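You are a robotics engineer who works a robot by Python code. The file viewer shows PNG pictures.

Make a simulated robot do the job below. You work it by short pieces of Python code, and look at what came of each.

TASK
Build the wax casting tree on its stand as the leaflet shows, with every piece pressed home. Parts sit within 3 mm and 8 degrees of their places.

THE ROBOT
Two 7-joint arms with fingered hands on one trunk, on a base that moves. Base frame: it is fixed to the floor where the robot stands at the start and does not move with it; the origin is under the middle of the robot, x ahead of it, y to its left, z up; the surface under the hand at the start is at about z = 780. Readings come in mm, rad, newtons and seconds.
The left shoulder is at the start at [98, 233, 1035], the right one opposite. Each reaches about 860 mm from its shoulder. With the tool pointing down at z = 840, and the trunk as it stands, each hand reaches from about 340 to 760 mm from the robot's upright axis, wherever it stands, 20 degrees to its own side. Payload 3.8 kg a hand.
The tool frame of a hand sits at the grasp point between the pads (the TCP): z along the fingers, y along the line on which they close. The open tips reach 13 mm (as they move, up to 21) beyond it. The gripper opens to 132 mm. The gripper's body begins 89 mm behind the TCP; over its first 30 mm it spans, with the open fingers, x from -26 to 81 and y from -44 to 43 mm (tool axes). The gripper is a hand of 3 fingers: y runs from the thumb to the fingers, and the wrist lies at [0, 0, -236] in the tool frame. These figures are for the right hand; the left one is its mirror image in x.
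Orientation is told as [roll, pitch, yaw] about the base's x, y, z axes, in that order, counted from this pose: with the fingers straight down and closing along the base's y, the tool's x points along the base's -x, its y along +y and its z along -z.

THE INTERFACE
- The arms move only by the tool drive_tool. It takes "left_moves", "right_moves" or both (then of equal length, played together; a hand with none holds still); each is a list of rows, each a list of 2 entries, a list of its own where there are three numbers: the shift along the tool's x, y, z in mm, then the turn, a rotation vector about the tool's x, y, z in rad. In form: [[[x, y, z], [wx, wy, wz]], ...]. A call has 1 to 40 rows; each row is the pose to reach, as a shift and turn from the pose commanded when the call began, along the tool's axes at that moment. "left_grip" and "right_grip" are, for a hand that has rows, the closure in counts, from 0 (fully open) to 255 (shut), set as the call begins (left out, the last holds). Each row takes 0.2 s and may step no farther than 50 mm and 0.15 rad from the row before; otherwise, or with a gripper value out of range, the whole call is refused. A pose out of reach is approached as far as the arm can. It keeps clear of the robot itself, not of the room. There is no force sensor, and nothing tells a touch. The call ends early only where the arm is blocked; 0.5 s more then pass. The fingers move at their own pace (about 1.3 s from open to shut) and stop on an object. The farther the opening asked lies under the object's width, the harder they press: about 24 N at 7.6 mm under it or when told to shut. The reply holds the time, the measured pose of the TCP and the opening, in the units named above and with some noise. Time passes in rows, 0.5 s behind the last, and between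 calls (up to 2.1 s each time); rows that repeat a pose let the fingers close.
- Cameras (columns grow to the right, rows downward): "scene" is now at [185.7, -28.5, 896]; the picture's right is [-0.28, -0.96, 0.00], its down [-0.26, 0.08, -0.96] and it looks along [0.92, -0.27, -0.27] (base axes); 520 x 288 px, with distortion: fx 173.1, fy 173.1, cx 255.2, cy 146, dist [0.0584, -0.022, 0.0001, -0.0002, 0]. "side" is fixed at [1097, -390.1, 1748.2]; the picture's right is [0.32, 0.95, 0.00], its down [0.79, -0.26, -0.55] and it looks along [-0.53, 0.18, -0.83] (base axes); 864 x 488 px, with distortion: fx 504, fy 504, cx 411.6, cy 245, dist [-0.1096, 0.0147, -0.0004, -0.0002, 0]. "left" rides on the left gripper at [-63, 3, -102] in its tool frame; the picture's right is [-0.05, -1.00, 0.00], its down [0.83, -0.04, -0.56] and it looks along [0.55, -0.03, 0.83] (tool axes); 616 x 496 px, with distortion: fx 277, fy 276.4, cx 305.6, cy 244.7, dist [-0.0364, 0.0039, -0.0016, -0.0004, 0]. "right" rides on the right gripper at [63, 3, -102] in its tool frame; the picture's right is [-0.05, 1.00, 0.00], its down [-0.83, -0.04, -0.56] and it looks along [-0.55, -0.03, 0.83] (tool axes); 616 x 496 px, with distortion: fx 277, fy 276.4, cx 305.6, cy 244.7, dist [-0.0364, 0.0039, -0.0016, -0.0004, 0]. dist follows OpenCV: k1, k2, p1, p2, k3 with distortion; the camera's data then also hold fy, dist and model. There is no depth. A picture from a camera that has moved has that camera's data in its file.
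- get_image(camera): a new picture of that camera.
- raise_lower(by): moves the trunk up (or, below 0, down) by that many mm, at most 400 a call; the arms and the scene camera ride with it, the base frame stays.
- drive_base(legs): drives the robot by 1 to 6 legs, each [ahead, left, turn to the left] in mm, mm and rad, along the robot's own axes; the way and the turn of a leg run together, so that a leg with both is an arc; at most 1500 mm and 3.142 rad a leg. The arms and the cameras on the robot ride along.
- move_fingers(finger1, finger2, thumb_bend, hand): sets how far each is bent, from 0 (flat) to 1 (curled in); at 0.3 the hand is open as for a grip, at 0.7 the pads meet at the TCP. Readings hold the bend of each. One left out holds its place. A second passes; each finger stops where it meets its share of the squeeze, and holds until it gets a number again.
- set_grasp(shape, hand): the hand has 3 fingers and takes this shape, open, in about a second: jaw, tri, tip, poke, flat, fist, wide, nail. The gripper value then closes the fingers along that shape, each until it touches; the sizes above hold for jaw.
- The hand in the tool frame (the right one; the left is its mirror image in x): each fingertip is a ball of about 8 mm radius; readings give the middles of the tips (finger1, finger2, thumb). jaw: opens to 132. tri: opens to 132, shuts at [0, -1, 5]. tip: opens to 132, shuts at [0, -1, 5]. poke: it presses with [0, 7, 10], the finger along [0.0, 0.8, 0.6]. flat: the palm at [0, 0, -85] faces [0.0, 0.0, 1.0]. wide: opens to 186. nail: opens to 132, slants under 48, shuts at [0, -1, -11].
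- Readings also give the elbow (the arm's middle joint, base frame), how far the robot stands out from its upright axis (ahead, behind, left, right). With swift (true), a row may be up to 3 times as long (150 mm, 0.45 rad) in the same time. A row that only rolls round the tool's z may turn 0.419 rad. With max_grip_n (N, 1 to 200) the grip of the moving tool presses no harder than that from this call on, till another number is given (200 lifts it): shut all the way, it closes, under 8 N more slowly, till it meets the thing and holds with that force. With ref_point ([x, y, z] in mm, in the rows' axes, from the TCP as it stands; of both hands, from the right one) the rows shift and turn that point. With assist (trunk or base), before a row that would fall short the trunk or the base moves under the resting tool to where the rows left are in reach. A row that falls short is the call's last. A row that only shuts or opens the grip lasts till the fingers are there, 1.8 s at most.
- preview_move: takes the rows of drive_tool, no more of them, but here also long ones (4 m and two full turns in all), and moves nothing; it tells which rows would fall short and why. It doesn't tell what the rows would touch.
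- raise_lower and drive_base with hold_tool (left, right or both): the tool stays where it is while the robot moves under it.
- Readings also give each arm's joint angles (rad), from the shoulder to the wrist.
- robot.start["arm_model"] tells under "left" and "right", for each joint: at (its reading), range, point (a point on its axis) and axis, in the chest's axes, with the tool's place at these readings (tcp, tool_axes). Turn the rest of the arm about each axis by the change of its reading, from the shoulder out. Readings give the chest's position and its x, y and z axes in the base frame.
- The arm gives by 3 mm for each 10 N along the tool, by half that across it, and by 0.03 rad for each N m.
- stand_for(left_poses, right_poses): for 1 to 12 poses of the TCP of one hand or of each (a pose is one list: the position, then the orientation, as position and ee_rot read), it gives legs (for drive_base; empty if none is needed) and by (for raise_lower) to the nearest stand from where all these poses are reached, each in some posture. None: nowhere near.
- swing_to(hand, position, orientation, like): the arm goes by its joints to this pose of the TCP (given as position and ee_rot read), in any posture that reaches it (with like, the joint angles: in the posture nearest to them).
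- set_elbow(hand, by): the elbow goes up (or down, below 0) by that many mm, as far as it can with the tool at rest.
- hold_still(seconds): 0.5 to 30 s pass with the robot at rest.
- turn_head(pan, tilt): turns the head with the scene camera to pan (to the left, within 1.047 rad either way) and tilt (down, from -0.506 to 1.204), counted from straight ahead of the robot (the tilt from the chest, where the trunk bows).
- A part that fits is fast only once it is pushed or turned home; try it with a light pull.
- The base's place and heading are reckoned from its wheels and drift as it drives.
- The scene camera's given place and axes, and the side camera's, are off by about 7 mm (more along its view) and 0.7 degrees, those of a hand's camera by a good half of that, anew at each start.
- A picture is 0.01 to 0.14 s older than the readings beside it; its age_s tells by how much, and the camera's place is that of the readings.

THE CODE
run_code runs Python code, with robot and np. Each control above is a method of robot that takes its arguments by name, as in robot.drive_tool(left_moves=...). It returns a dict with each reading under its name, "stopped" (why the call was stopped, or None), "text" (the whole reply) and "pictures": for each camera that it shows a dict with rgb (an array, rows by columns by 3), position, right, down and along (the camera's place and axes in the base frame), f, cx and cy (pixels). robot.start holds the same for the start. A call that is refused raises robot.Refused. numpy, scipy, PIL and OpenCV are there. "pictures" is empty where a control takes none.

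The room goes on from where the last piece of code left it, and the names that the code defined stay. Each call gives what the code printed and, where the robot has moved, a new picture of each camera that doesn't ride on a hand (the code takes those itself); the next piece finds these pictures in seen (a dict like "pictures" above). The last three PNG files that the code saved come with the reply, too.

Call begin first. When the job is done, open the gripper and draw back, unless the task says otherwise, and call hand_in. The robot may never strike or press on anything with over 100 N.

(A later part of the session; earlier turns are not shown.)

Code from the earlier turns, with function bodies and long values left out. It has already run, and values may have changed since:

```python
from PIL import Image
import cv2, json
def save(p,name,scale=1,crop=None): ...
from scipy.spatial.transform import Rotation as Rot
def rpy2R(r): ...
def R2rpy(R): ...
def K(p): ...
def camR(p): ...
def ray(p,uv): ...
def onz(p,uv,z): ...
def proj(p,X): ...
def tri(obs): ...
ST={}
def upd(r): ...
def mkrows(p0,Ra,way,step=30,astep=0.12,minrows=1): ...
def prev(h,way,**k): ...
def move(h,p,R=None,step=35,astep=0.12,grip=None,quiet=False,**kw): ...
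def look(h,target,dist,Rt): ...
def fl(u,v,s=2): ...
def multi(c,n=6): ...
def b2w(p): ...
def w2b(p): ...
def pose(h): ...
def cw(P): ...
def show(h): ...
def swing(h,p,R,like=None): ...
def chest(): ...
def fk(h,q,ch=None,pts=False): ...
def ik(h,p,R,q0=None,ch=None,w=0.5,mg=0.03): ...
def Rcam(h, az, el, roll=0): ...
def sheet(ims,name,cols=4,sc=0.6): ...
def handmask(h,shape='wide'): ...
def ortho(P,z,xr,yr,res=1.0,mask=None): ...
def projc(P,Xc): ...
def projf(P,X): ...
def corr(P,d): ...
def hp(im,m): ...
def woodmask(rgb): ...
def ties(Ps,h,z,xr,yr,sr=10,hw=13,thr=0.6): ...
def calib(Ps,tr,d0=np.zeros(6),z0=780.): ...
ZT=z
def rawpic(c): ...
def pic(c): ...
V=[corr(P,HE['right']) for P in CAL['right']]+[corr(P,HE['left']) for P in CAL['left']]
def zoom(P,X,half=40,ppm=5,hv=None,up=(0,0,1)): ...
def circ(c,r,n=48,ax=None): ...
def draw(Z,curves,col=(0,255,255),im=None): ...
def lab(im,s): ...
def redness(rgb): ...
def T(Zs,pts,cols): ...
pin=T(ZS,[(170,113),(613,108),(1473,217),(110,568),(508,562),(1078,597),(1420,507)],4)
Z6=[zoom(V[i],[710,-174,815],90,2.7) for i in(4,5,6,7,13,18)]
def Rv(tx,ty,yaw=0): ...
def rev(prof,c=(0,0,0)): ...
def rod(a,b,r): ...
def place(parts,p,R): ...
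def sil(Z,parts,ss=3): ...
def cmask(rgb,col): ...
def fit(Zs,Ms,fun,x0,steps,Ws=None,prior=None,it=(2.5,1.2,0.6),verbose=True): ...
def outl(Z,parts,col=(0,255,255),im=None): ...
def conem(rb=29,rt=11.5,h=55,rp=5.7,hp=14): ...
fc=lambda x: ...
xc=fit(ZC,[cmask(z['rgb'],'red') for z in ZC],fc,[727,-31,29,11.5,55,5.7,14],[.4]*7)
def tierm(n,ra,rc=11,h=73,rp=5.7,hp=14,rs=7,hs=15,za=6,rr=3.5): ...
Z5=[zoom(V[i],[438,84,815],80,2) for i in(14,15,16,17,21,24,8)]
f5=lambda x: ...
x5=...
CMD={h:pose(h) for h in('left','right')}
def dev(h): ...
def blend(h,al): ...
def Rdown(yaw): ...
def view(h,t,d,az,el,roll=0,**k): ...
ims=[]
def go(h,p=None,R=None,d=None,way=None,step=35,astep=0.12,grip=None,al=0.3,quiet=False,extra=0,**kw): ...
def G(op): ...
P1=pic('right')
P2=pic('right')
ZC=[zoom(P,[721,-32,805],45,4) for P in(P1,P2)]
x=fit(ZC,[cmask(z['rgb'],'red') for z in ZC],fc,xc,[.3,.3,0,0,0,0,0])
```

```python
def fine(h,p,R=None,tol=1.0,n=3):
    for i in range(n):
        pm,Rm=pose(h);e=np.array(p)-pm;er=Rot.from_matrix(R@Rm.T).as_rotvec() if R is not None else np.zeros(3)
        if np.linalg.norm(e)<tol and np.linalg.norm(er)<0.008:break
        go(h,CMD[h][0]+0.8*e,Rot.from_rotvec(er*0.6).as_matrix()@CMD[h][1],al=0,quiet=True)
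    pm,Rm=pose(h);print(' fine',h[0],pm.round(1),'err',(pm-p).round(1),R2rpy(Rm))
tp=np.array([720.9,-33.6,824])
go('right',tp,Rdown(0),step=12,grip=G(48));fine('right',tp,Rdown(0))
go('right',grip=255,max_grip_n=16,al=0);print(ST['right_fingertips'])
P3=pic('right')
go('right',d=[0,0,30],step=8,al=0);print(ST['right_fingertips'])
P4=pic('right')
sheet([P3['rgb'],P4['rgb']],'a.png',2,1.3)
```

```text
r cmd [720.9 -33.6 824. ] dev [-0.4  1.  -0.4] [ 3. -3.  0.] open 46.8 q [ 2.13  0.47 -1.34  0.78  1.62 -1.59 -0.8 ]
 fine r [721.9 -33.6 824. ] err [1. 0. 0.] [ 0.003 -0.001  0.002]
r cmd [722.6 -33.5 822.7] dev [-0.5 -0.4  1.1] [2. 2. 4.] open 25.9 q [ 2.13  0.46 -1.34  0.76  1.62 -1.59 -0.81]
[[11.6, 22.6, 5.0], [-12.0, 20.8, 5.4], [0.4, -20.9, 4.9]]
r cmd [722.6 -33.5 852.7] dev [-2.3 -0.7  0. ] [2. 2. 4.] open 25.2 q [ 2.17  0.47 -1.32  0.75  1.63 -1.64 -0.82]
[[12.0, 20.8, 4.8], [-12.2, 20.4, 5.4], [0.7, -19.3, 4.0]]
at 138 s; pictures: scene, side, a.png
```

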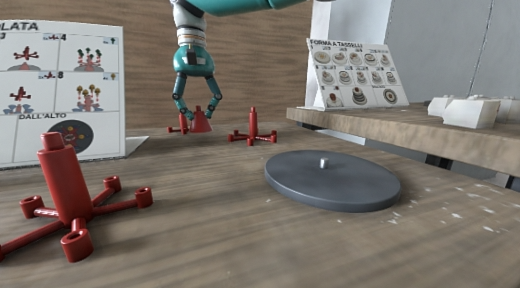

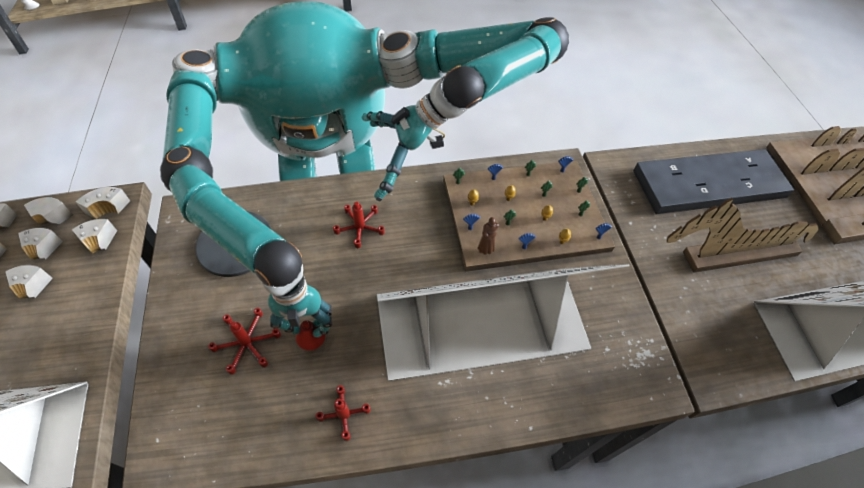

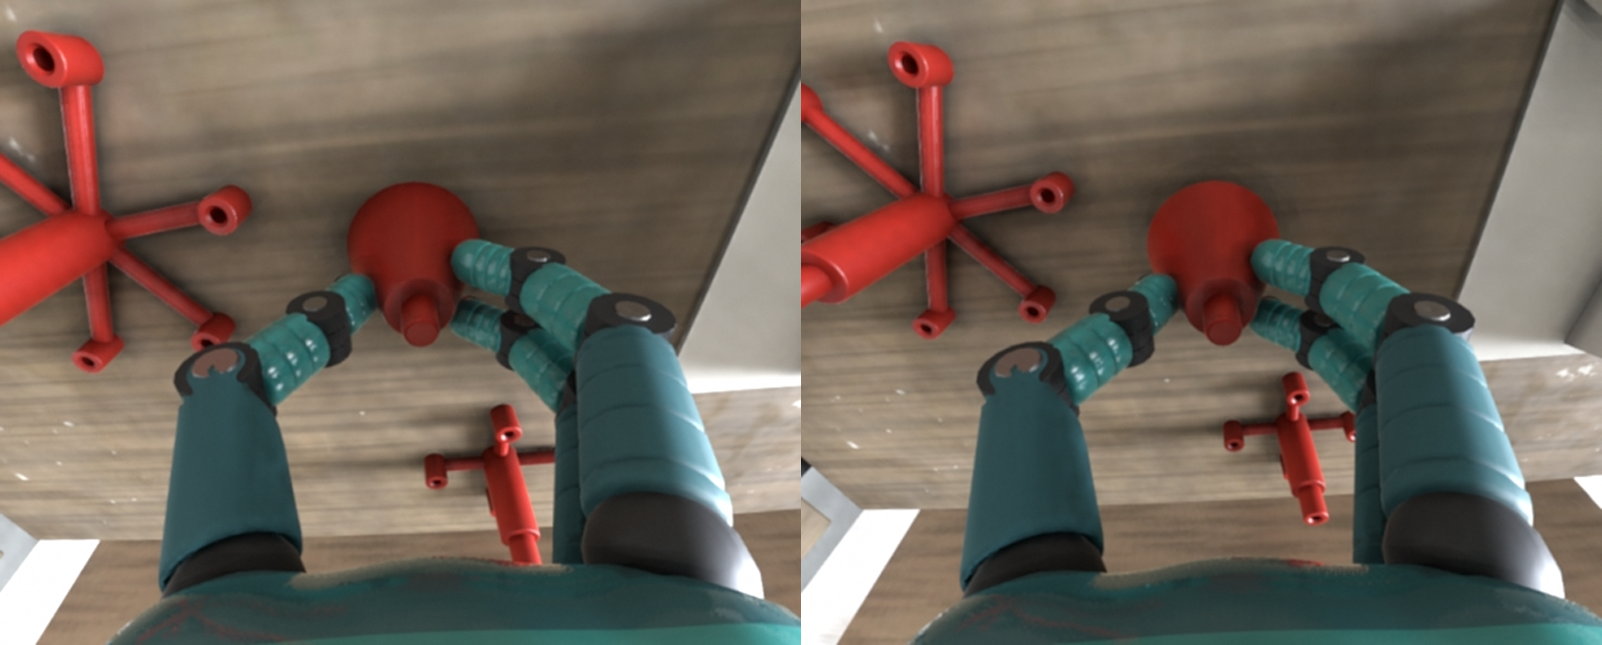

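```python
go('right',way=[([700,-40,910],Rdown(0)),([451.5,-212,910],Rdown(0))],step=30)
go('right',[451.5,-212,862],Rdown(0),step=20);fine('right',[451.5,-212,862],Rdown(0))
Rt=Rcam('left',-1.57,0.22);pl=look('left',[451.5,-211,812],200,Rt);print(pl,ik('left',pl,Rt))
go('left',way=[(pl+[0,30,130],Rt),(pl,Rt)],step=25)
upd(robot.turn_head(pan=-0.8,tilt=0.3))
PL=pic('left');PR=pic('right');PS=pic('scene')
Zs=[zoom(P,[451.5,-211,830],50,5) for P in(PL,PR,PS)]
pinm=lambda p:place(rev([(5.5,-15,5.5,-1),(5.5,-1,4.5,0)]),p,np.eye(3))
sheet([outl(z,pinm(pin)) for z in Zs],'a.png',3,1)
```

```text
r cmd [ 451.5 -212.   910. ] dev [-0.5 -0.8  1. ] [5. 1. 3.] open 24.9 q [ 2.06  1.46 -1.1   2.29  1.94 -1.65 -0.23]
r cmd [ 451.5 -212.   862. ] dev [-0.6 -1.5  2.6] [5. 7. 2.] open 24.9 q [ 1.96  1.45 -1.14  2.34  1.81 -1.57 -0.22]
 fine r [ 452.5 -212.8  861.5] err [ 1.  -0.8 -0.5] [ 0.003  0.005 -0.007]
[ 448.414 -132.081  826.12 ] (array([ 1.851,  0.837, -1.266,  2.157, -1.826,  0.826,  1.783]), np.float64(0.00630506202701827))
l cmd [ 448.4 -132.1  826.1] dev [ 0.5  1.4 -0.7] [ 2.  2. -1.] open 185.4 q [ 2.1   0.88 -1.55  2.16 -1.79  0.59  1.87]
at 149 s; pictures: scene, side, a.png
```

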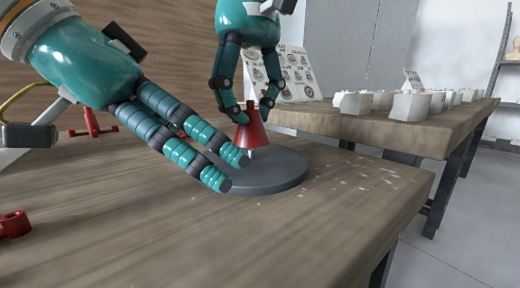

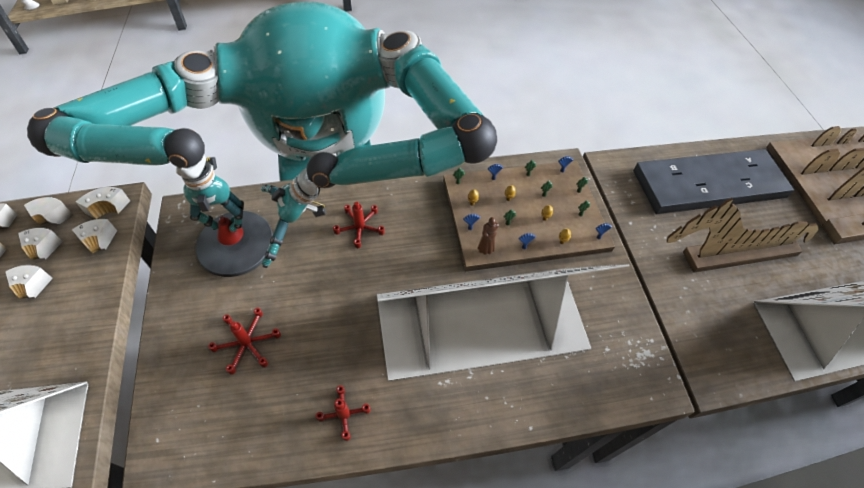

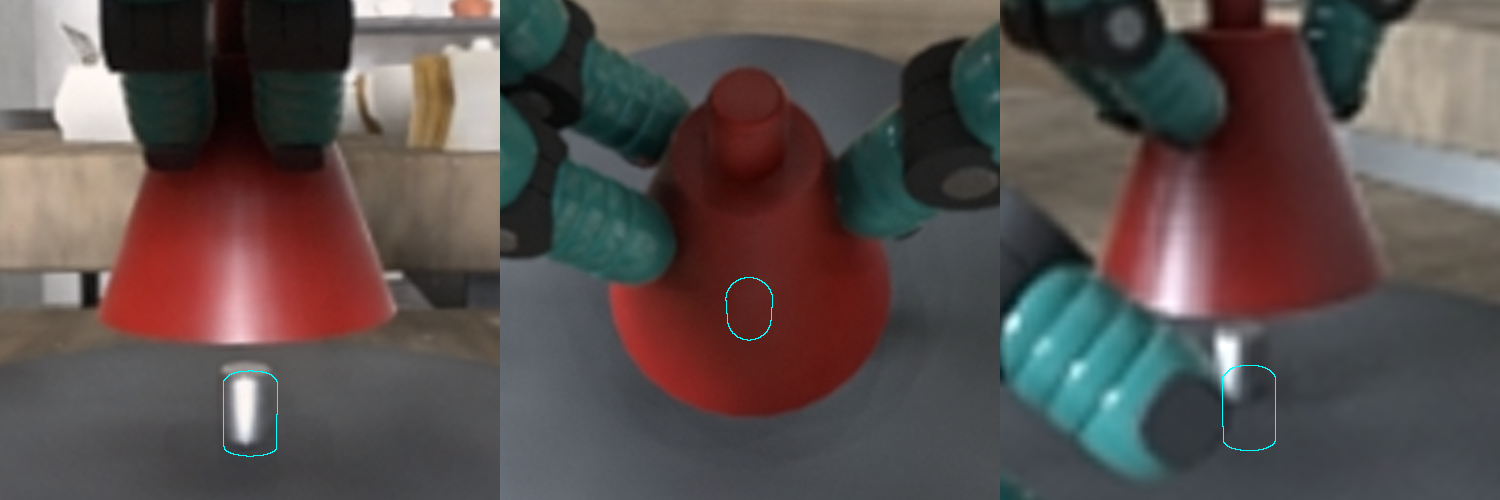

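```python
def tipsum(h): 
    t=np.array(ST[h+'_fingertips']);return t[:,1:].round(1).ravel()
def down(h,dz,d=(0,0),step=3):
    go(h,d=[d[0],d[1],-dz],step=step,al=0,quiet=True);dp,dr=dev(h);print('cmd z %.1f meas %s dev %s rot %s open %.1f'%(CMD[h][0][2],pose(h)[0].round(1),dp.round(1),(dr*1000).round(),ST[h+'_opening']),tipsum(h))
ims=[]
for dz in(9,4,4,4):
    down('right',dz);ims.append(zoom(pic('left'),[451.5,-211,810],45,4.4,hv=35)['rgb'])
sheet(ims,'a.png',4,1)
```

```text
cmd z 853.1 meas [ 453.5 -213.6  851.9] dev [ 0.7 -0.7 -1.2] rot [-2.  3. -3.] open 24.8 [ 20.8   4.8  20.4   5.4 -19.3   4. ]
cmd z 849.1 meas [ 453.1 -213.1  849.2] dev [ 0.3 -0.3  0.1] rot [-0.  3. -3.] open 24.8 [ 20.8   4.8  20.4   5.4 -19.3   4. ]
cmd z 845.1 meas [ 454.1 -212.2  845.3] dev [1.3 0.7 0.2] rot [-0.  3. -3.] open 24.8 [ 20.8   4.8  20.4   5.4 -19.3   4. ]
cmd z 841.1 meas [ 451.6 -213.1  840.1] dev [-1.2 -0.3 -1. ] rot [-0.  2. -3.] open 24.8 [ 20.8   4.8  20.4   5.4 -19.3   4. ]
at 152 s; pictures: scene, side, a.png
```

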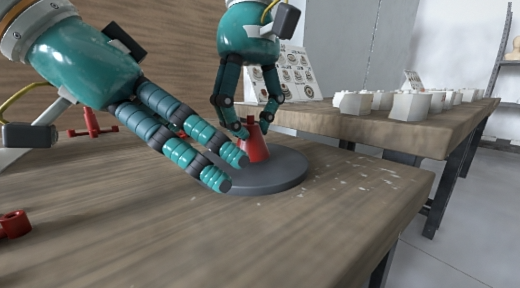

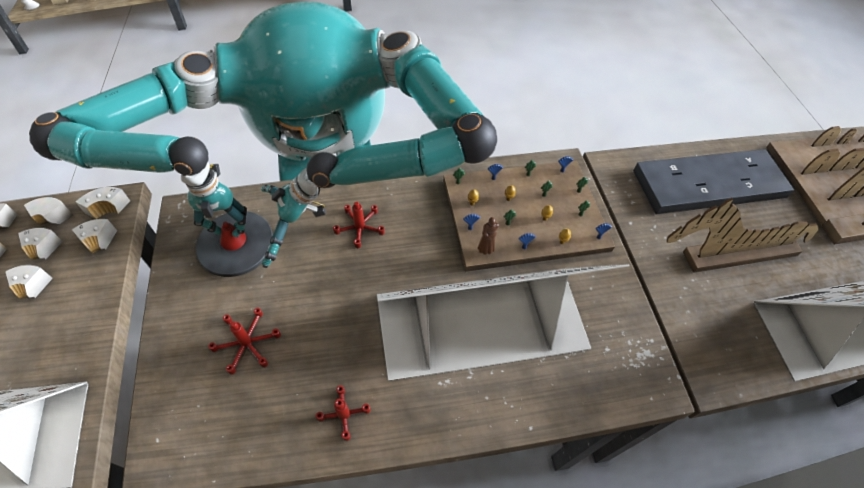

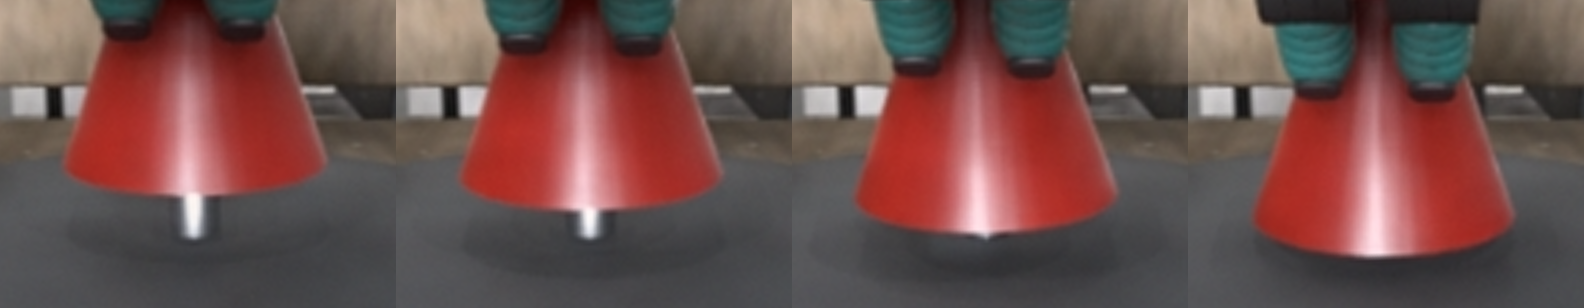

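```python
def edgev(Z,u,v0,v1,col='red',w=8,sign=-1):
    m=cmask(Z['rgb'],col)[v0:v1,u-w:u+w].mean(1);g=np.gradient(cv2.GaussianBlur(m[:,None],(0,0),2)[:,0])*sign;k=g.argmax()
    s=slice(max(0,k-5),k+6);return (v0+(np.arange(len(g))[s]*g[s]).sum()/g[s].sum())/Z['ppm']
ims=[]
for dz in(2,2,2,2,2,2):
    down('right',dz);Z=zoom(pic('left'),[451.5,-211,800],45,4.4,hv=25);ims.append(Z['rgb']);print('   rim',round(edgev(Z,150,120,219),2))
sheet(ims,'a.png',3,1.3)
```

```text
cmd z 839.1 meas [ 453.3 -212.4  839.7] dev [0.6 0.5 0.6] rot [-0.  3. -3.] open 24.8 [ 20.8   4.8  20.4   5.4 -19.3   4. ]
   rim 39.88
cmd z 837.1 meas [ 452.5 -211.9  836.9] dev [-0.3  1.  -0.2] rot [-0.  3. -3.] open 24.8 [ 20.8   4.8  20.4   5.4 -19.3   4. ]
   rim 41.86
cmd z 835.1 meas [ 452.8 -212.7  835.4] dev [0.  0.2 0.3] rot [-0.  3. -3.] open 24.8 [ 20.8   4.8  20.4   5.4 -19.3   4. ]
   rim 43.55
cmd z 833.1 meas [ 452.8 -212.6  834.9] dev [-0.   0.3  1.8] rot [-0.  2. -3.] open 24.7 [ 20.8   4.8  20.4   5.4 -19.3   4. ]
   rim 43.74
cmd z 831.1 meas [ 453.5 -212.   835.2] dev [0.7 0.8 4.1] rot [-1. -2. -3.] open 25.0 [ 20.8   4.8  20.4   5.4 -19.3   4. ]
   rim 43.74
cmd z 829.1 meas [ 453.6 -211.9  834.9] dev [0.8 1.  5.8] rot [ 1. -3. -3.] open 25.2 [ 20.8   4.8  20.4   5.4 -19.3   4. ]
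   rim 44.01
at 155 s; pictures: scene, side, a.png
```

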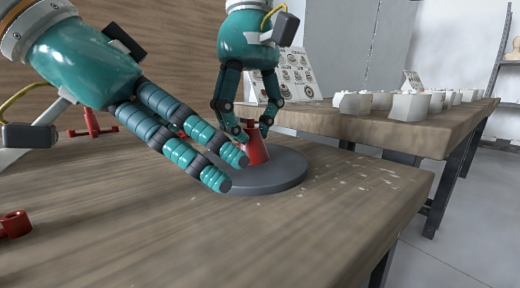

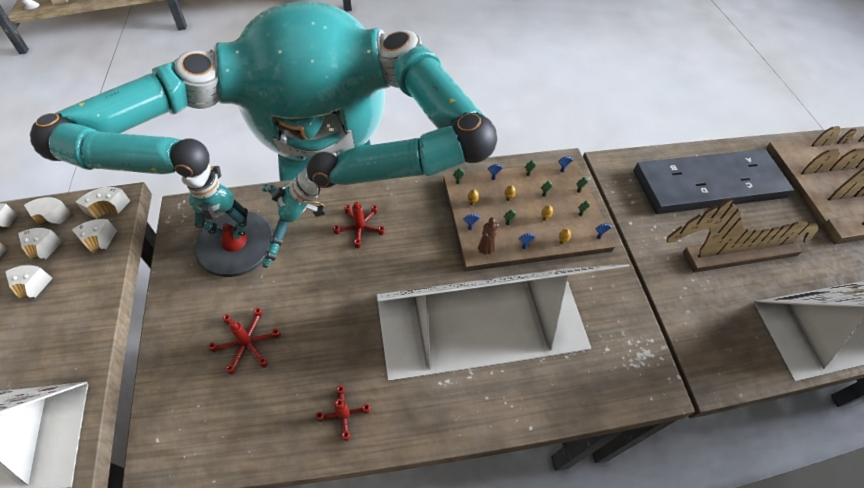

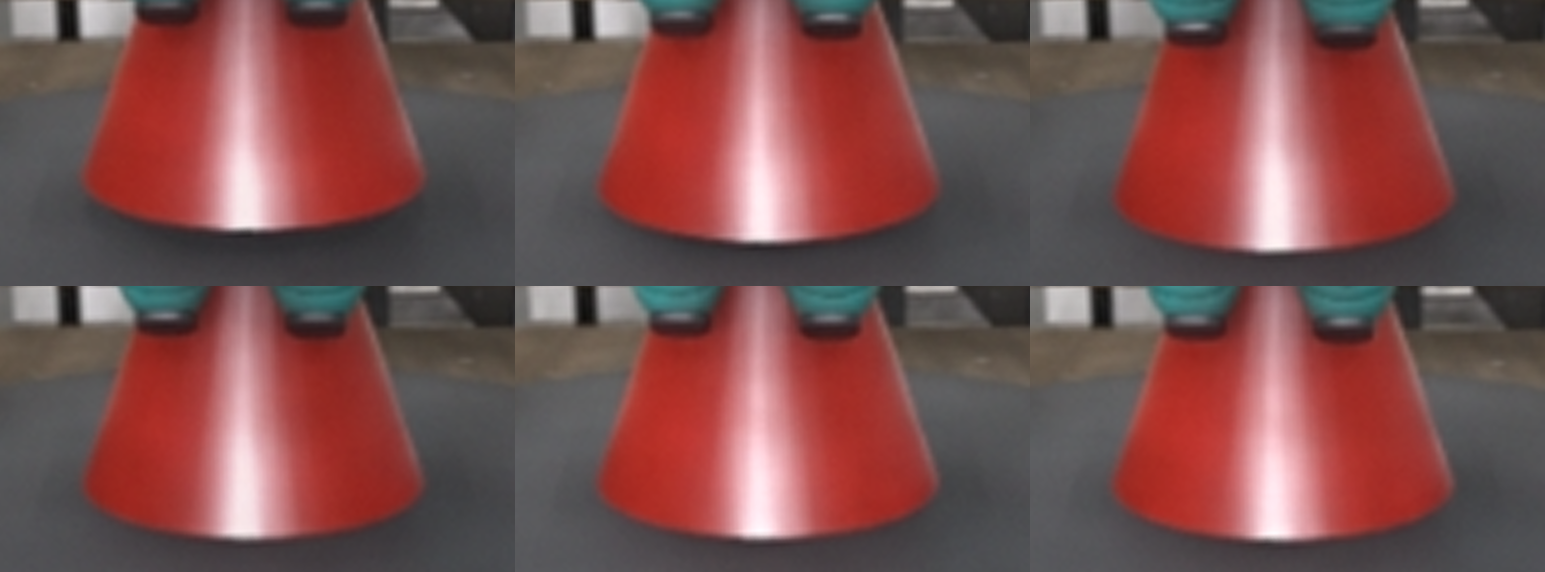

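```python
ims=[]
for dz in(2,-6,-2,-1.5,-1.5):
    down('right',dz);Z=zoom(pic('left'),[451.5,-211,795],100,2.5,hv=45);ims.append(Z['rgb']);Z=zoom(pic('left'),[451.5,-211,800],45,4.4,hv=25);print('   rim',round(edgev(Z,150,120,219),2))
sheet(ims,'a.png',3,1)
```

```text
cmd z 827.1 meas [ 453.6 -212.   834.8] dev [0.8 0.9 7.7] rot [ 1. -3. -1.] open 25.4 [ 20.8   4.8  20.4   5.4 -19.3   4. ]
   rim 44.02
cmd z 833.1 meas [ 453.5 -212.1  835.4] dev [0.7 0.7 2.3] rot [-1. -2. -3.] open 24.9 [ 20.8   4.8  20.4   5.4 -19.3   4. ]
   rim 43.75
cmd z 835.1 meas [ 453.5 -212.2  835.7] dev [0.7 0.6 0.6] rot [-1. -0. -3.] open 25.0 [ 20.8   4.8  20.4   5.4 -19.3   4. ]
   rim 43.95
cmd z 836.6 meas [ 452.1 -211.4  836. ] dev [-0.7  1.5 -0.6] rot [-0.  4. -4.] open 25.0 [ 20.8   4.8  20.4   5.4 -19.3   4. ]
   rim 43.82
cmd z 838.1 meas [ 452.2 -211.4  836.4] dev [-0.6  1.5 -1.7] rot [-1.  4. -4.] open 24.4 [ 20.8   4.8  20.4   5.4 -19.3   4. ]
   rim 43.81
at 157 s; pictures: scene, side, a.png
```

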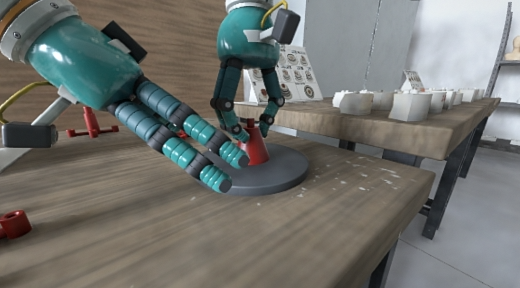

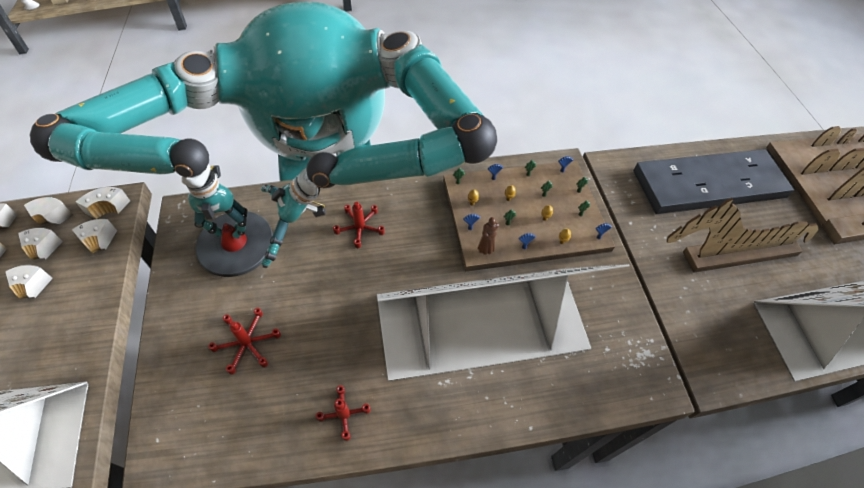

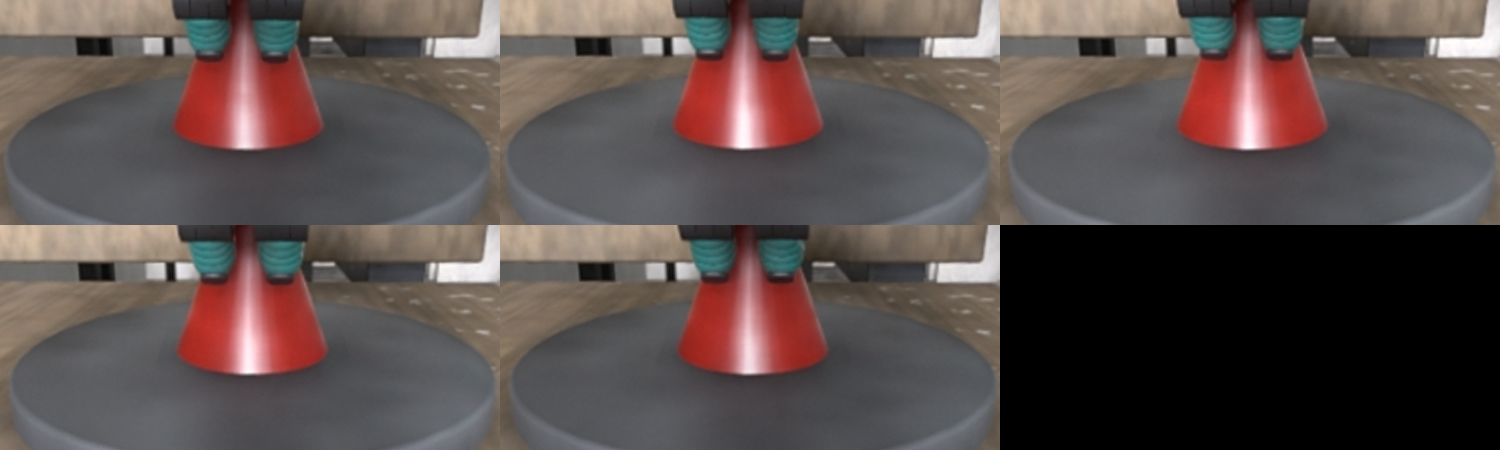

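```python
down('right',2.5)
go('right',grip=G(50),al=0);go('right',d=[0,0,90],step=20,al=0.5)
PL=multi('left',2);PR=pic('right')
Zs=[zoom(P,[451.5,-211,820],50,4) for P in(PL,PR)]
fcs=lambda x:place(conem(*xc[2:]),x[:3],np.eye(3))
xcs=fit(Zs,[cmask(z['rgb'],'red') for z in Zs],fcs,[451.5,-211,789.5],[.3,.3,.3])
ims=[outl(z,fcs(xcs)) for z in Zs]
go('right',[690,-174,930],Rdown(0.12));P1=pic('right')
go('right',[704,-174,885],Rdown(0.12),step=20);P2=pic('right')
Z6=[zoom(P,[704,-172,815],90,2) for P in(P1,P2,V[4],V[6],V[13],V[18])]
f6=lambda x:place(tierm(6,*x[3:]),[x[0],x[1],ZT],Rv(0,0,x[2]))
x6=fit(Z6,[cmask(z['rgb'],'red') for z in Z6],f6,[704,-172,-1.45,67,*x5[4:]],[.4,.4,.008,.4,.4,.4,0,.4,0,0,0,0],it=(1.5,0.6))
sheet(ims+[outl(z,f6(x6)) for z in Z6],'a.png',4,1)
```

```text
cmd z 835.6 meas [ 452.3 -211.4  836.3] dev [-0.5  1.5  0.7] rot [-0.  2. -4.] open 24.8 [ 20.8   4.8  20.4   5.4 -19.3   4. ]
r cmd [ 452.8 -212.9  835.6] dev [-0.4  1.6  0.9] [-0.  4. -4.] open 49.4 q [ 1.92  1.44 -1.2   2.35  1.74 -1.52 -0.2 ]
r cmd [ 452.8 -212.9  925.6] dev [-1.6  0.2 -0.1] [-0.  4. -4.] open 49.6 q [ 2.09  1.46 -1.09  2.26  1.97 -1.68 -0.23]
fit [ 451.276 -211.502  790.722] cost 154.07
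r cmd [ 690. -174.  930.] dev [-0.2  0.9  1.3] [1. 3. 4.] open 49.6 q [ 2.16  0.91 -1.21  1.18  1.68 -1.79 -0.93]
r cmd [ 704. -174.  885.] dev [1.7 2.  0.2] [-1. -1.  5.] open 49.6 q [ 2.09  0.88 -1.22  1.14  1.62 -1.72 -0.96]
fit [ 703.627 -171.682   -1.446   65.619   11.687   70.944    6.074   16.151    7.387   17.262    4.381    4.734] cost 466.63
at 163 s; pictures: scene, side, a.png
```

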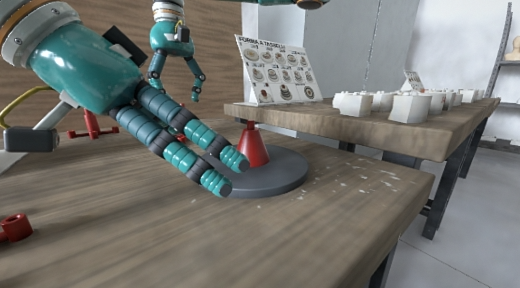

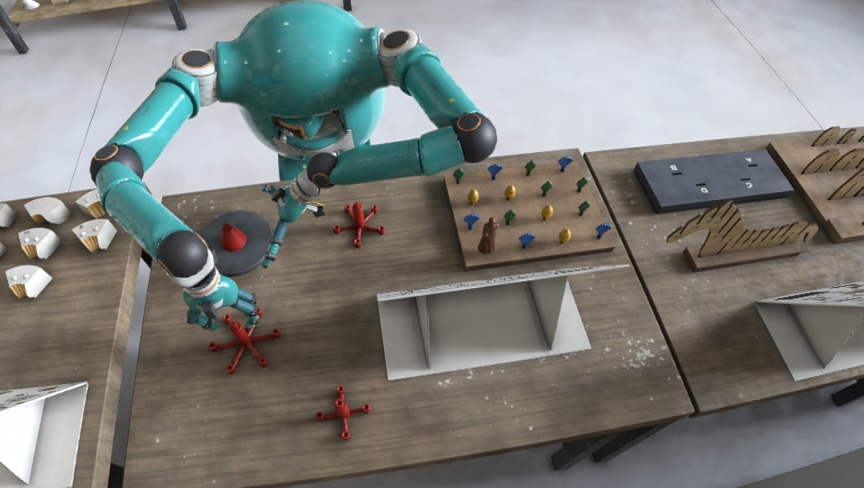

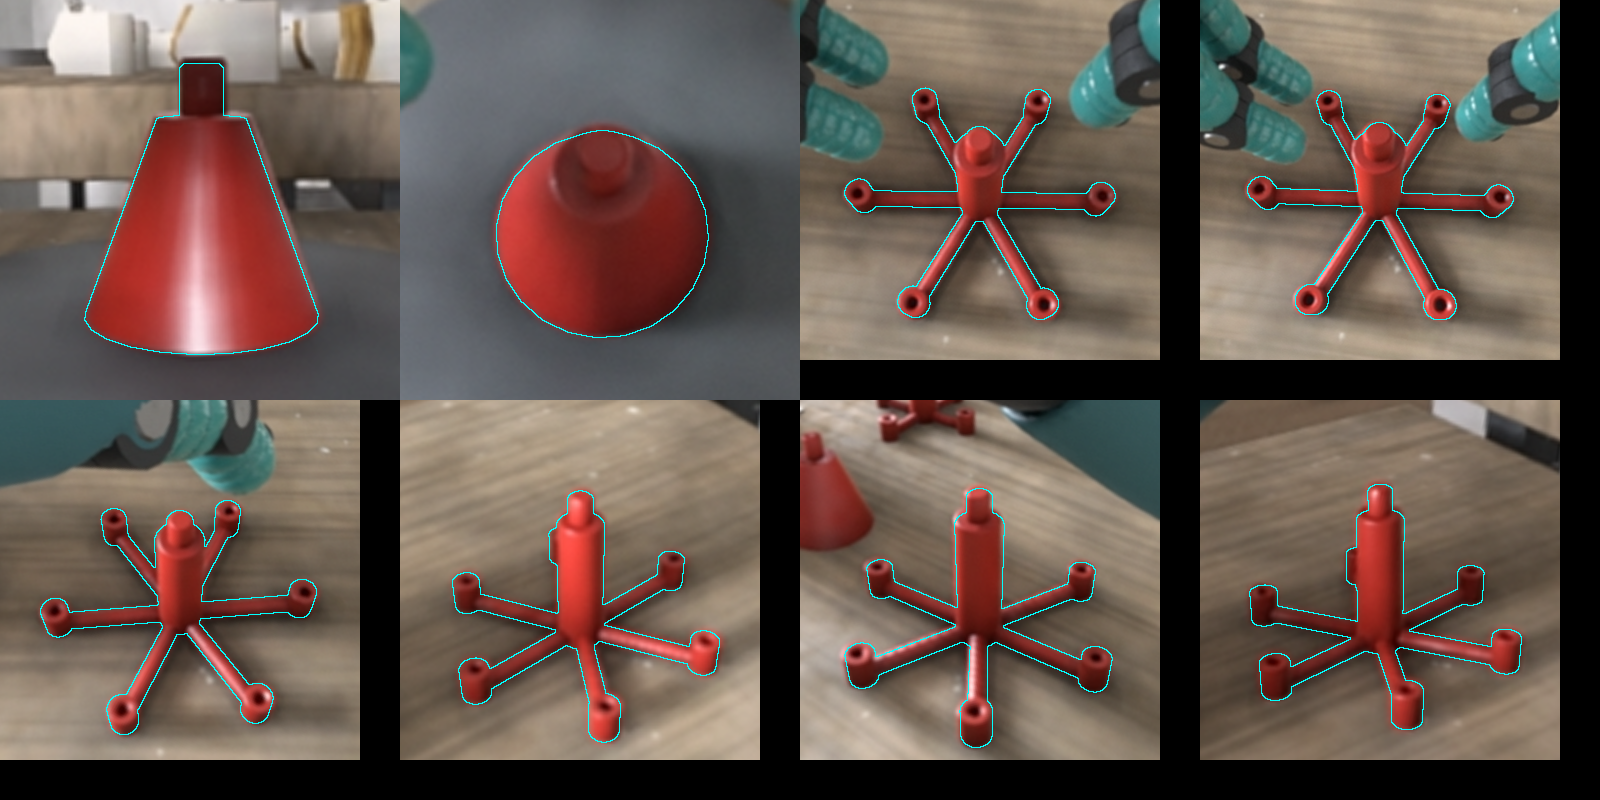

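```python
Rg=Rdown(0.125);tp=np.array([703.6,-171.7,838.5])-1.7*Rg[:,1]
go('right',tp,Rg,step=12,grip=G(40));fine('right',tp,Rg)
go('right',grip=255,max_grip_n=22,al=0);print(ST['right_fingertips'])
P3=pic('right');g6=pose('right')
go('right',d=[0,0,25],step=8,al=0);print(ST['right_fingertips'])
P4=pic('right')
sheet([P3['rgb'],P4['rgb']],'a.png',2,1.3)
```

```text
r cmd [ 703.8 -173.4  838.5] dev [0.8 1.3 0.2] [-1. -1. -0.] open 38.6 q [ 2.    0.87 -1.25  1.18  1.6  -1.63 -0.94]
 fine r [ 703.8 -174.1  838.7] err [-0.  -0.7  0.2] [-0.001 -0.002  0.125]
r cmd [ 703.1 -173.3  839. ] dev [ 0.7 -0.8 -0.2] [-1. -4. -0.] open 12.7 q [ 2.    0.88 -1.24  1.18  1.6  -1.63 -0.94]
[[12.0, 15.2, 4.7], [-12.0, 15.1, 6.1], [-0.1, -15.1, 4.3]]
r cmd [ 703.1 -173.3  864. ] dev [ 0.8 -1.3 -0.5] [-1. -4. -0.] open 13.6 q [ 2.04  0.88 -1.23  1.17  1.61 -1.68 -0.95]
[[12.0, 15.2, 4.7], [-12.0, 15.1, 6.1], [-0.1, -14.7, 3.7]]
at 168 s; pictures: scene, side, a.png
```

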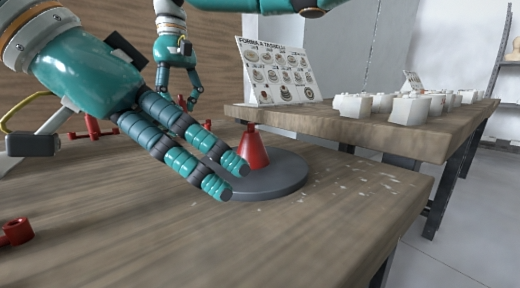

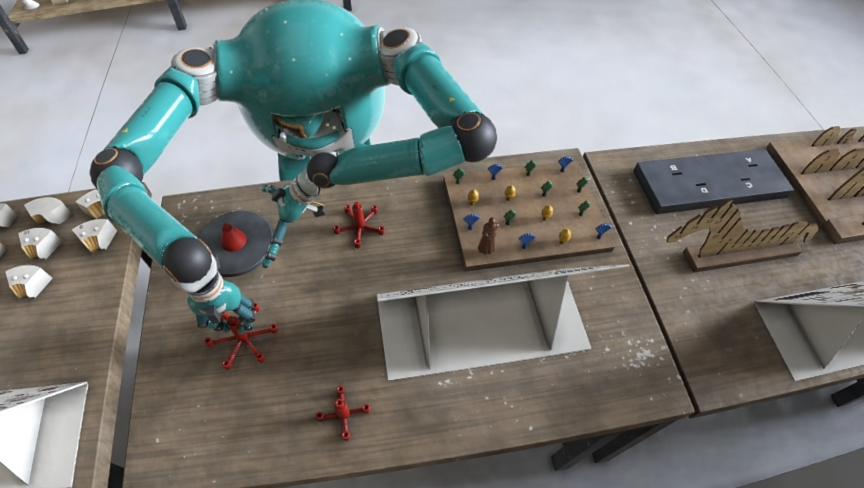

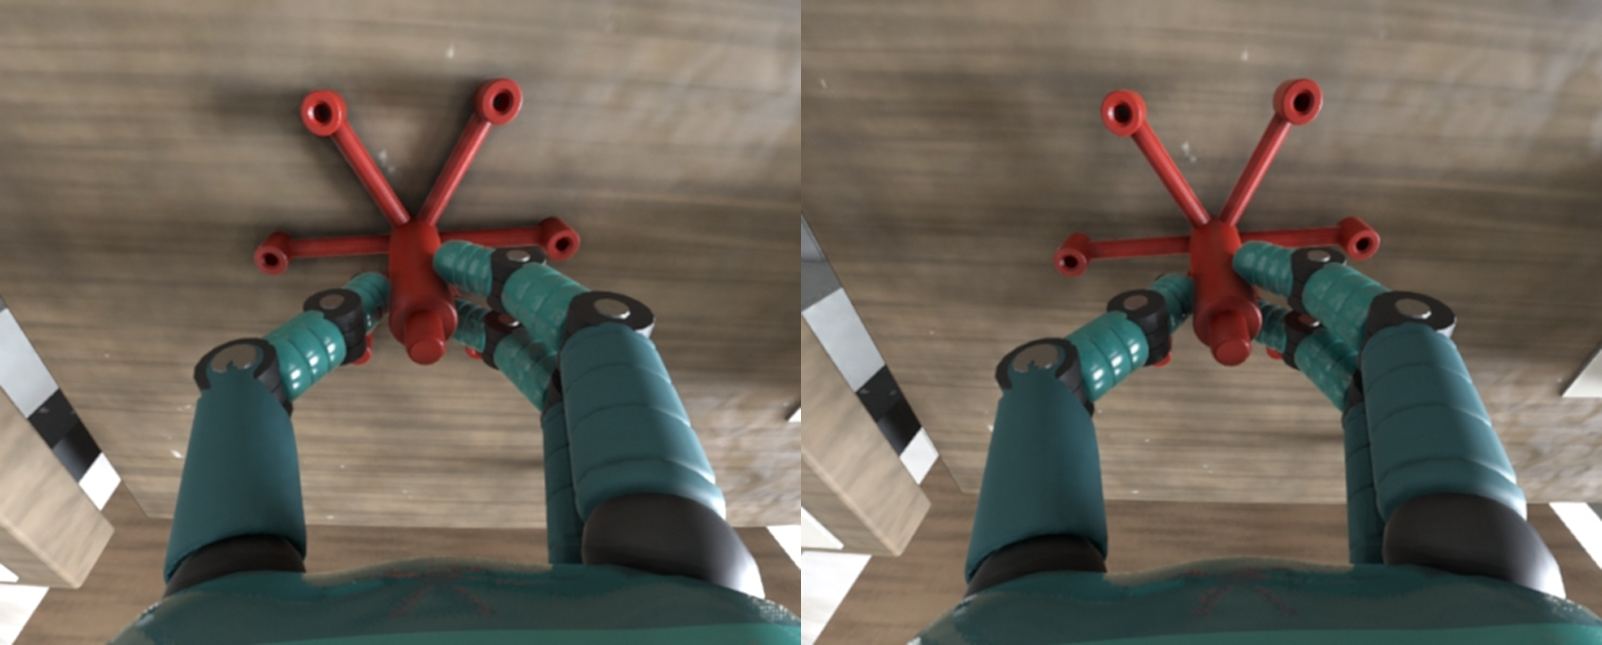

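```python
def fit2(Zs,Ms,fun,x0,steps,Ws=None,prior=None,it=(1.5,0.6),verbose=True,nit=4):
    x=np.array(x0,float);steps=np.array(steps,float);fr=np.nonzero(steps)[0];xp=x.copy()
    for bl in it:
        if Ws is None:Ws=[np.ones_like(M) for M in Ms]
        def f(x):
            o=[]
            for k,Z in enumerate(Zs):
                s=cv2.GaussianBlur(sil(Z,fun(x,k),2),(0,0),0.35*Z['ppm'])
                r=cv2.GaussianBlur((s-Ms[k])*Ws[k],(0,0),bl*Z['ppm'])
                o.append(r[::2,::2].ravel()/Z['ppm']*2)
            if prior is not None:o.append(((x-xp)/np.array(prior,float))*0.2)
            return np.concatenate(o)
        for k in range(nit):
            r=f(x);J=[]
            for i in fr:
                e=np.zeros(len(x));e[i]=steps[i];J.append((f(x+e)-f(x-e))/2)
            J=np.array(J).T;w=1/(1+(r*Zs[0]['ppm']/2/0.35)**2)
            if prior is not None:w[-len(x):]=1
            dx=-np.linalg.solve((J.T*w)@J+1e-4*np.eye(len(fr)),(J.T*w)@r)
            x[fr]+=np.clip(dx,-12,12)*steps[fr]
            if np.abs(dx).max()<0.15:break
    if verbose:print('fit',x.round(3),'cost',round(float((f(x)**2).sum()/len(Zs)),2))
    return x
def fingerw(Z,grow=1.5):
    a=cv2.GaussianBlur(Z['rgb'],(0,0),1).astype(float);r,g,b=a[...,0],a[...,1],a[...,2]
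    m=((g>1.2*r+2)&(b>1.15*r+2)&(b<1.35*g)&(b>0.82*g))|((a.max(2)<55)&(r<1.25*g))
    m=cv2.morphologyEx(m.astype(np.uint8),cv2.MORPH_OPEN,np.ones((3,3)));k=int(grow*Z['ppm'])*2+1
    return 1-cv2.dilate(m,cv2.getStructuringElement(cv2.MORPH_ELLIPSE,(k,k))).astype(np.float32)
TC=np.array([451.4,-211.3]);ZCONE=790.3
CONE=conem(30,11.5,50.3,5.7,14.3)
T6=tierm(6,66,11.5,71.5,5.8,15,7.3,16.5,4.4,4.4)
view('left',[451,-211,865],225,-1.57,0.15)
go('right',way=[([690,-185,950],Rdown(0.1)),([451.4,-213,950],Rdown(0))],step=30)
go('right',[451.4,-213,926],Rdown(0),step=12);fine('right',[451.4,-213,926],Rdown(0))
def sh(Z,a,b): return Z['right']*a+Z['down']*b
def meas_tier(M,static,x0,cams=('left','right'),zc=None,col='red',half=88):
    Ps=[multi(c,2) for c in cams];Zs=[zoom(P,[TC[0],TC[1],x0[2] if zc is None else zc],half,2.5) for P in Ps];n=len(Zs)
    fun=lambda x,k:place(place(M,x[:3],Rv(*x[3:6]))+static,sh(Zs[k],*x[6+2*k:8+2*k]),np.eye(3))
    Ws=[fingerw(z) for z in Zs]
    x=fit2(Zs,[cmask(z['rgb'],col) for z in Zs],fun,list(x0)+[0]*2*n,[.3,.3,.3,.006,.006,.006]+[.3]*2*n,Ws,prior=[20,20,20,1,1,1]+[1]*2*n)
    sheet([(outl(z,fun(x,k))*(0.6+0.4*Ws[k][...,None])).astype(np.uint8) for k,z in enumerate(Zs)],'a.png',3,1.6)
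    print('base off',(x[:2]-TC).round(2),'z',x[2].round(1),'tilt deg',np.degrees(x[3:5]).round(2),'yaw',np.degrees(x[5]).round(2))
    return x[:6],Ps
STATIC=place(CONE,[*TC,ZCONE],np.eye(3))
xt,Ps=meas_tier(T6,STATIC,[451.4,-212,866,0,0,-1.571])
```

```text
l cmd [ 447.1 -106.6  877.4] dev [ 1.9 -0.2 -2.9] [5. 1. 1.] open 185.4 q [ 2.13  1.02 -1.5   2.24 -1.66  0.55  1.78]
r cmd [ 451.4 -213.   950. ] dev [-0.2  0.1  0.5] [-5. -1.  2.] open 13.3 q [ 2.09  1.44 -1.01  2.23  2.   -1.75 -0.22]
r cmd [ 451.4 -213.   926. ] dev [ 1.7 -1.1 -0.3] [ 3. -1.  5.] open 13.4 q [ 2.1   1.46 -1.09  2.26  1.97 -1.69 -0.24]
 fine r [ 450.7 -212.6  925.8] err [-0.7  0.4 -0.2] [ 0.002 -0.003 -0.004]
fit [ 450.246 -210.142  865.65     0.001    0.015   -1.571   -0.454   -0.698   -0.071    1.04 ] cost 464.39
base off [-1.15  1.16] z 865.6 tilt deg [0.03 0.84] yaw -90.0
at 174 s; pictures: scene, side
```

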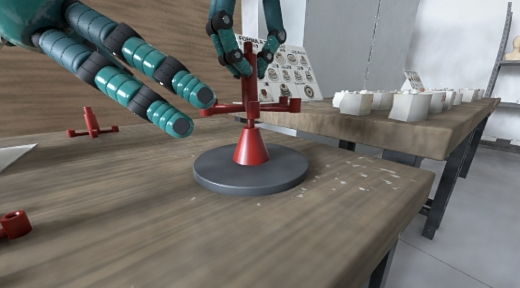

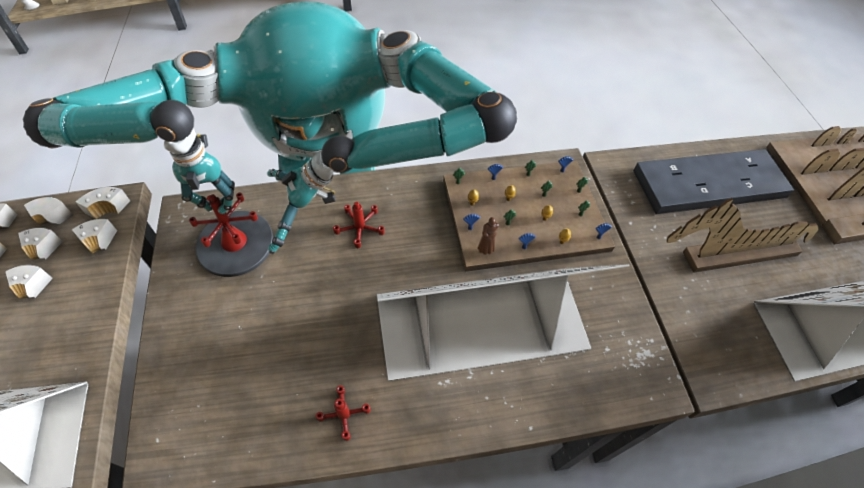

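```python
def sheet(ims,name,cols=4,sc=1):
    cols=min(cols,len(ims));rows=(len(ims)+cols-1)//cols
    sc=min(sc,1900/(cols*max(i.shape[1] for i in ims)),1900/(rows*max(i.shape[0] for i in ims)))
    ims=[cv2.resize(i,None,fx=sc,fy=sc,interpolation=cv2.INTER_AREA if sc<1 else cv2.INTER_CUBIC) for i in ims]
    H=max(i.shape[0] for i in ims);W=max(i.shape[1] for i in ims)
    o=np.zeros((rows*H,cols*W,3),np.uint8)
    for k,i in enumerate(ims):o[k//cols*H:k//cols*H+i.shape[0],k%cols*W:k%cols*W+i.shape[1]]=i
    Image.fromarray(o).save(name)
def shiftv(Z,a,b): return Z['right']*a+Z['down']*b
sh=shiftv
def correct(h,x,target,yaw=None,gain=1.0):
    # x: measured pose of the held part (base point, lean, yaw); move the hand so that it comes to target, upright
    dR=Rv(0,0,x[5] if yaw is None else yaw)@Rv(*x[3:6]).T;dR=Rot.from_rotvec(Rot.from_matrix(dR).as_rotvec()*gain).as_matrix()
    pm=pose(h)[0];d=np.array(target)+dR@(pm-x[:3])-pm
    go(h,CMD[h][0]+d,dR@CMD[h][1],al=0,step=6)
correct('right',xt,[*TC,858.5],-np.pi/2)
xt,Ps=meas_tier(T6,STATIC,[*TC,858.5,0,0,-1.571])
PS=multi('scene',3)
sheet([zoom(P,[*TC,855],30,8)['rgb'] for P in(Ps[0],PS)],'b.png')
```

```text
r cmd [ 451.7 -214.5  919. ] dev [-0.5  0.8 -1.8] [-1.  1. -4.] open 13.4 q [ 2.07  1.47 -1.09  2.28  1.96 -1.66 -0.24]
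fit [ 450.564 -212.166  858.256    0.003    0.003   -1.571   -0.514   -0.459   -1.035    0.021] cost 449.94
base off [-0.84 -0.87] z 858.3 tilt deg [0.17 0.18] yaw -90.01
at 174 s; pictures: scene, side, a.png, b.png
```

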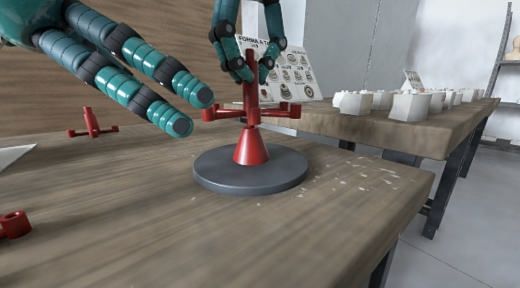

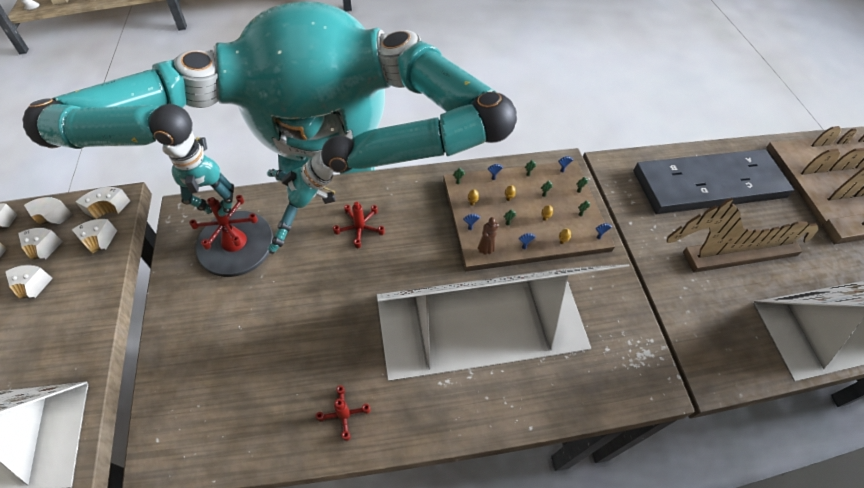

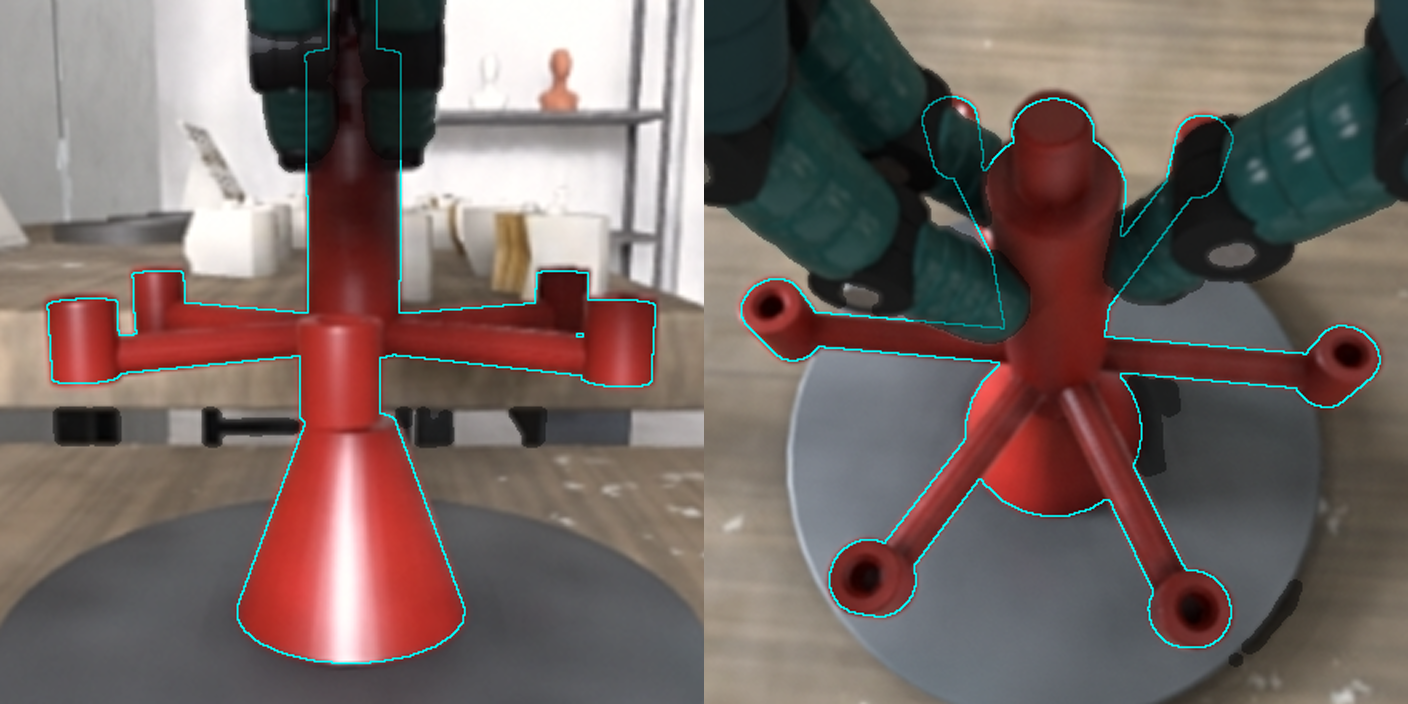

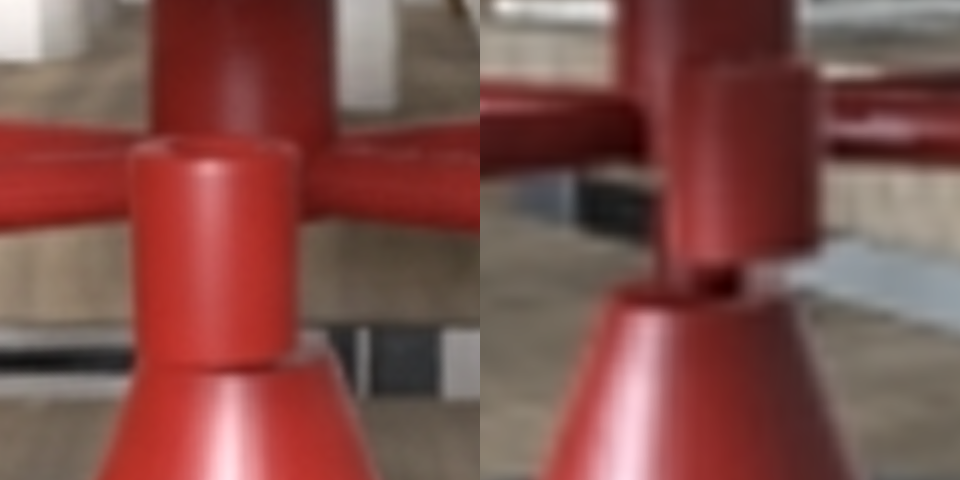

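```python
down('right',1.5,(0.8,0.8))
for dz in(4,4,4,2,2,2):
    down('right',dz)
    if dev('right')[0][2]>3:break
xt,Ps=meas_tier(T6,STATIC,[*TC,841,0,0,-1.571])
```

```text
cmd z 917.5 meas [ 452.5 -212.1  915.6] dev [-0.   1.6 -1.9] rot [-1.  1. -4.] open 13.4 [ 13.9   4.5  14.4   4.4 -14.7   3.7]
cmd z 913.5 meas [ 451.9 -213.8  912.2] dev [-0.6 -0.1 -1.3] rot [-1.  3. -2.] open 13.4 [ 13.9   4.5  14.4   4.4 -14.7   3.7]
cmd z 909.5 meas [ 452.8 -213.4  908.4] dev [ 0.3  0.3 -1.1] rot [-2.  3. -1.] open 13.4 [ 13.9   4.5  14.4   4.4 -14.7   3.7]
cmd z 905.5 meas [ 451.4 -212.7  904.4] dev [-1.1  1.  -1.1] rot [-2.  1. -3.] open 13.4 [ 13.9   4.5  14.4   4.4 -14.7   3.7]
cmd z 903.5 meas [ 452.5 -213.3  902.9] dev [ 0.   0.4 -0.6] rot [-1.  0. -4.] open 13.4 [ 13.9   4.5  14.4   4.4 -14.7   3.7]
cmd z 901.5 meas [ 452.  -212.8  899.9] dev [-0.5  0.9 -1.6] rot [-1.  0. -4.] open 13.4 [ 13.9   4.5  14.4   4.4 -14.7   3.7]
cmd z 899.5 meas [ 451.8 -212.9  899.5] dev [-0.7  0.8  0. ] rot [-1.  0. -4.] open 13.5 [ 13.5   3.9  14.4   4.4 -14.7   3.7]
fit [ 451.433 -211.026  840.737    0.008    0.006   -1.572   -0.422   -0.811    0.511    0.243] cost 304.34
base off [0.03 0.27] z 840.7 tilt deg [0.47 0.32] yaw -90.08
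at 179 s; pictures: scene, side, a.png
```

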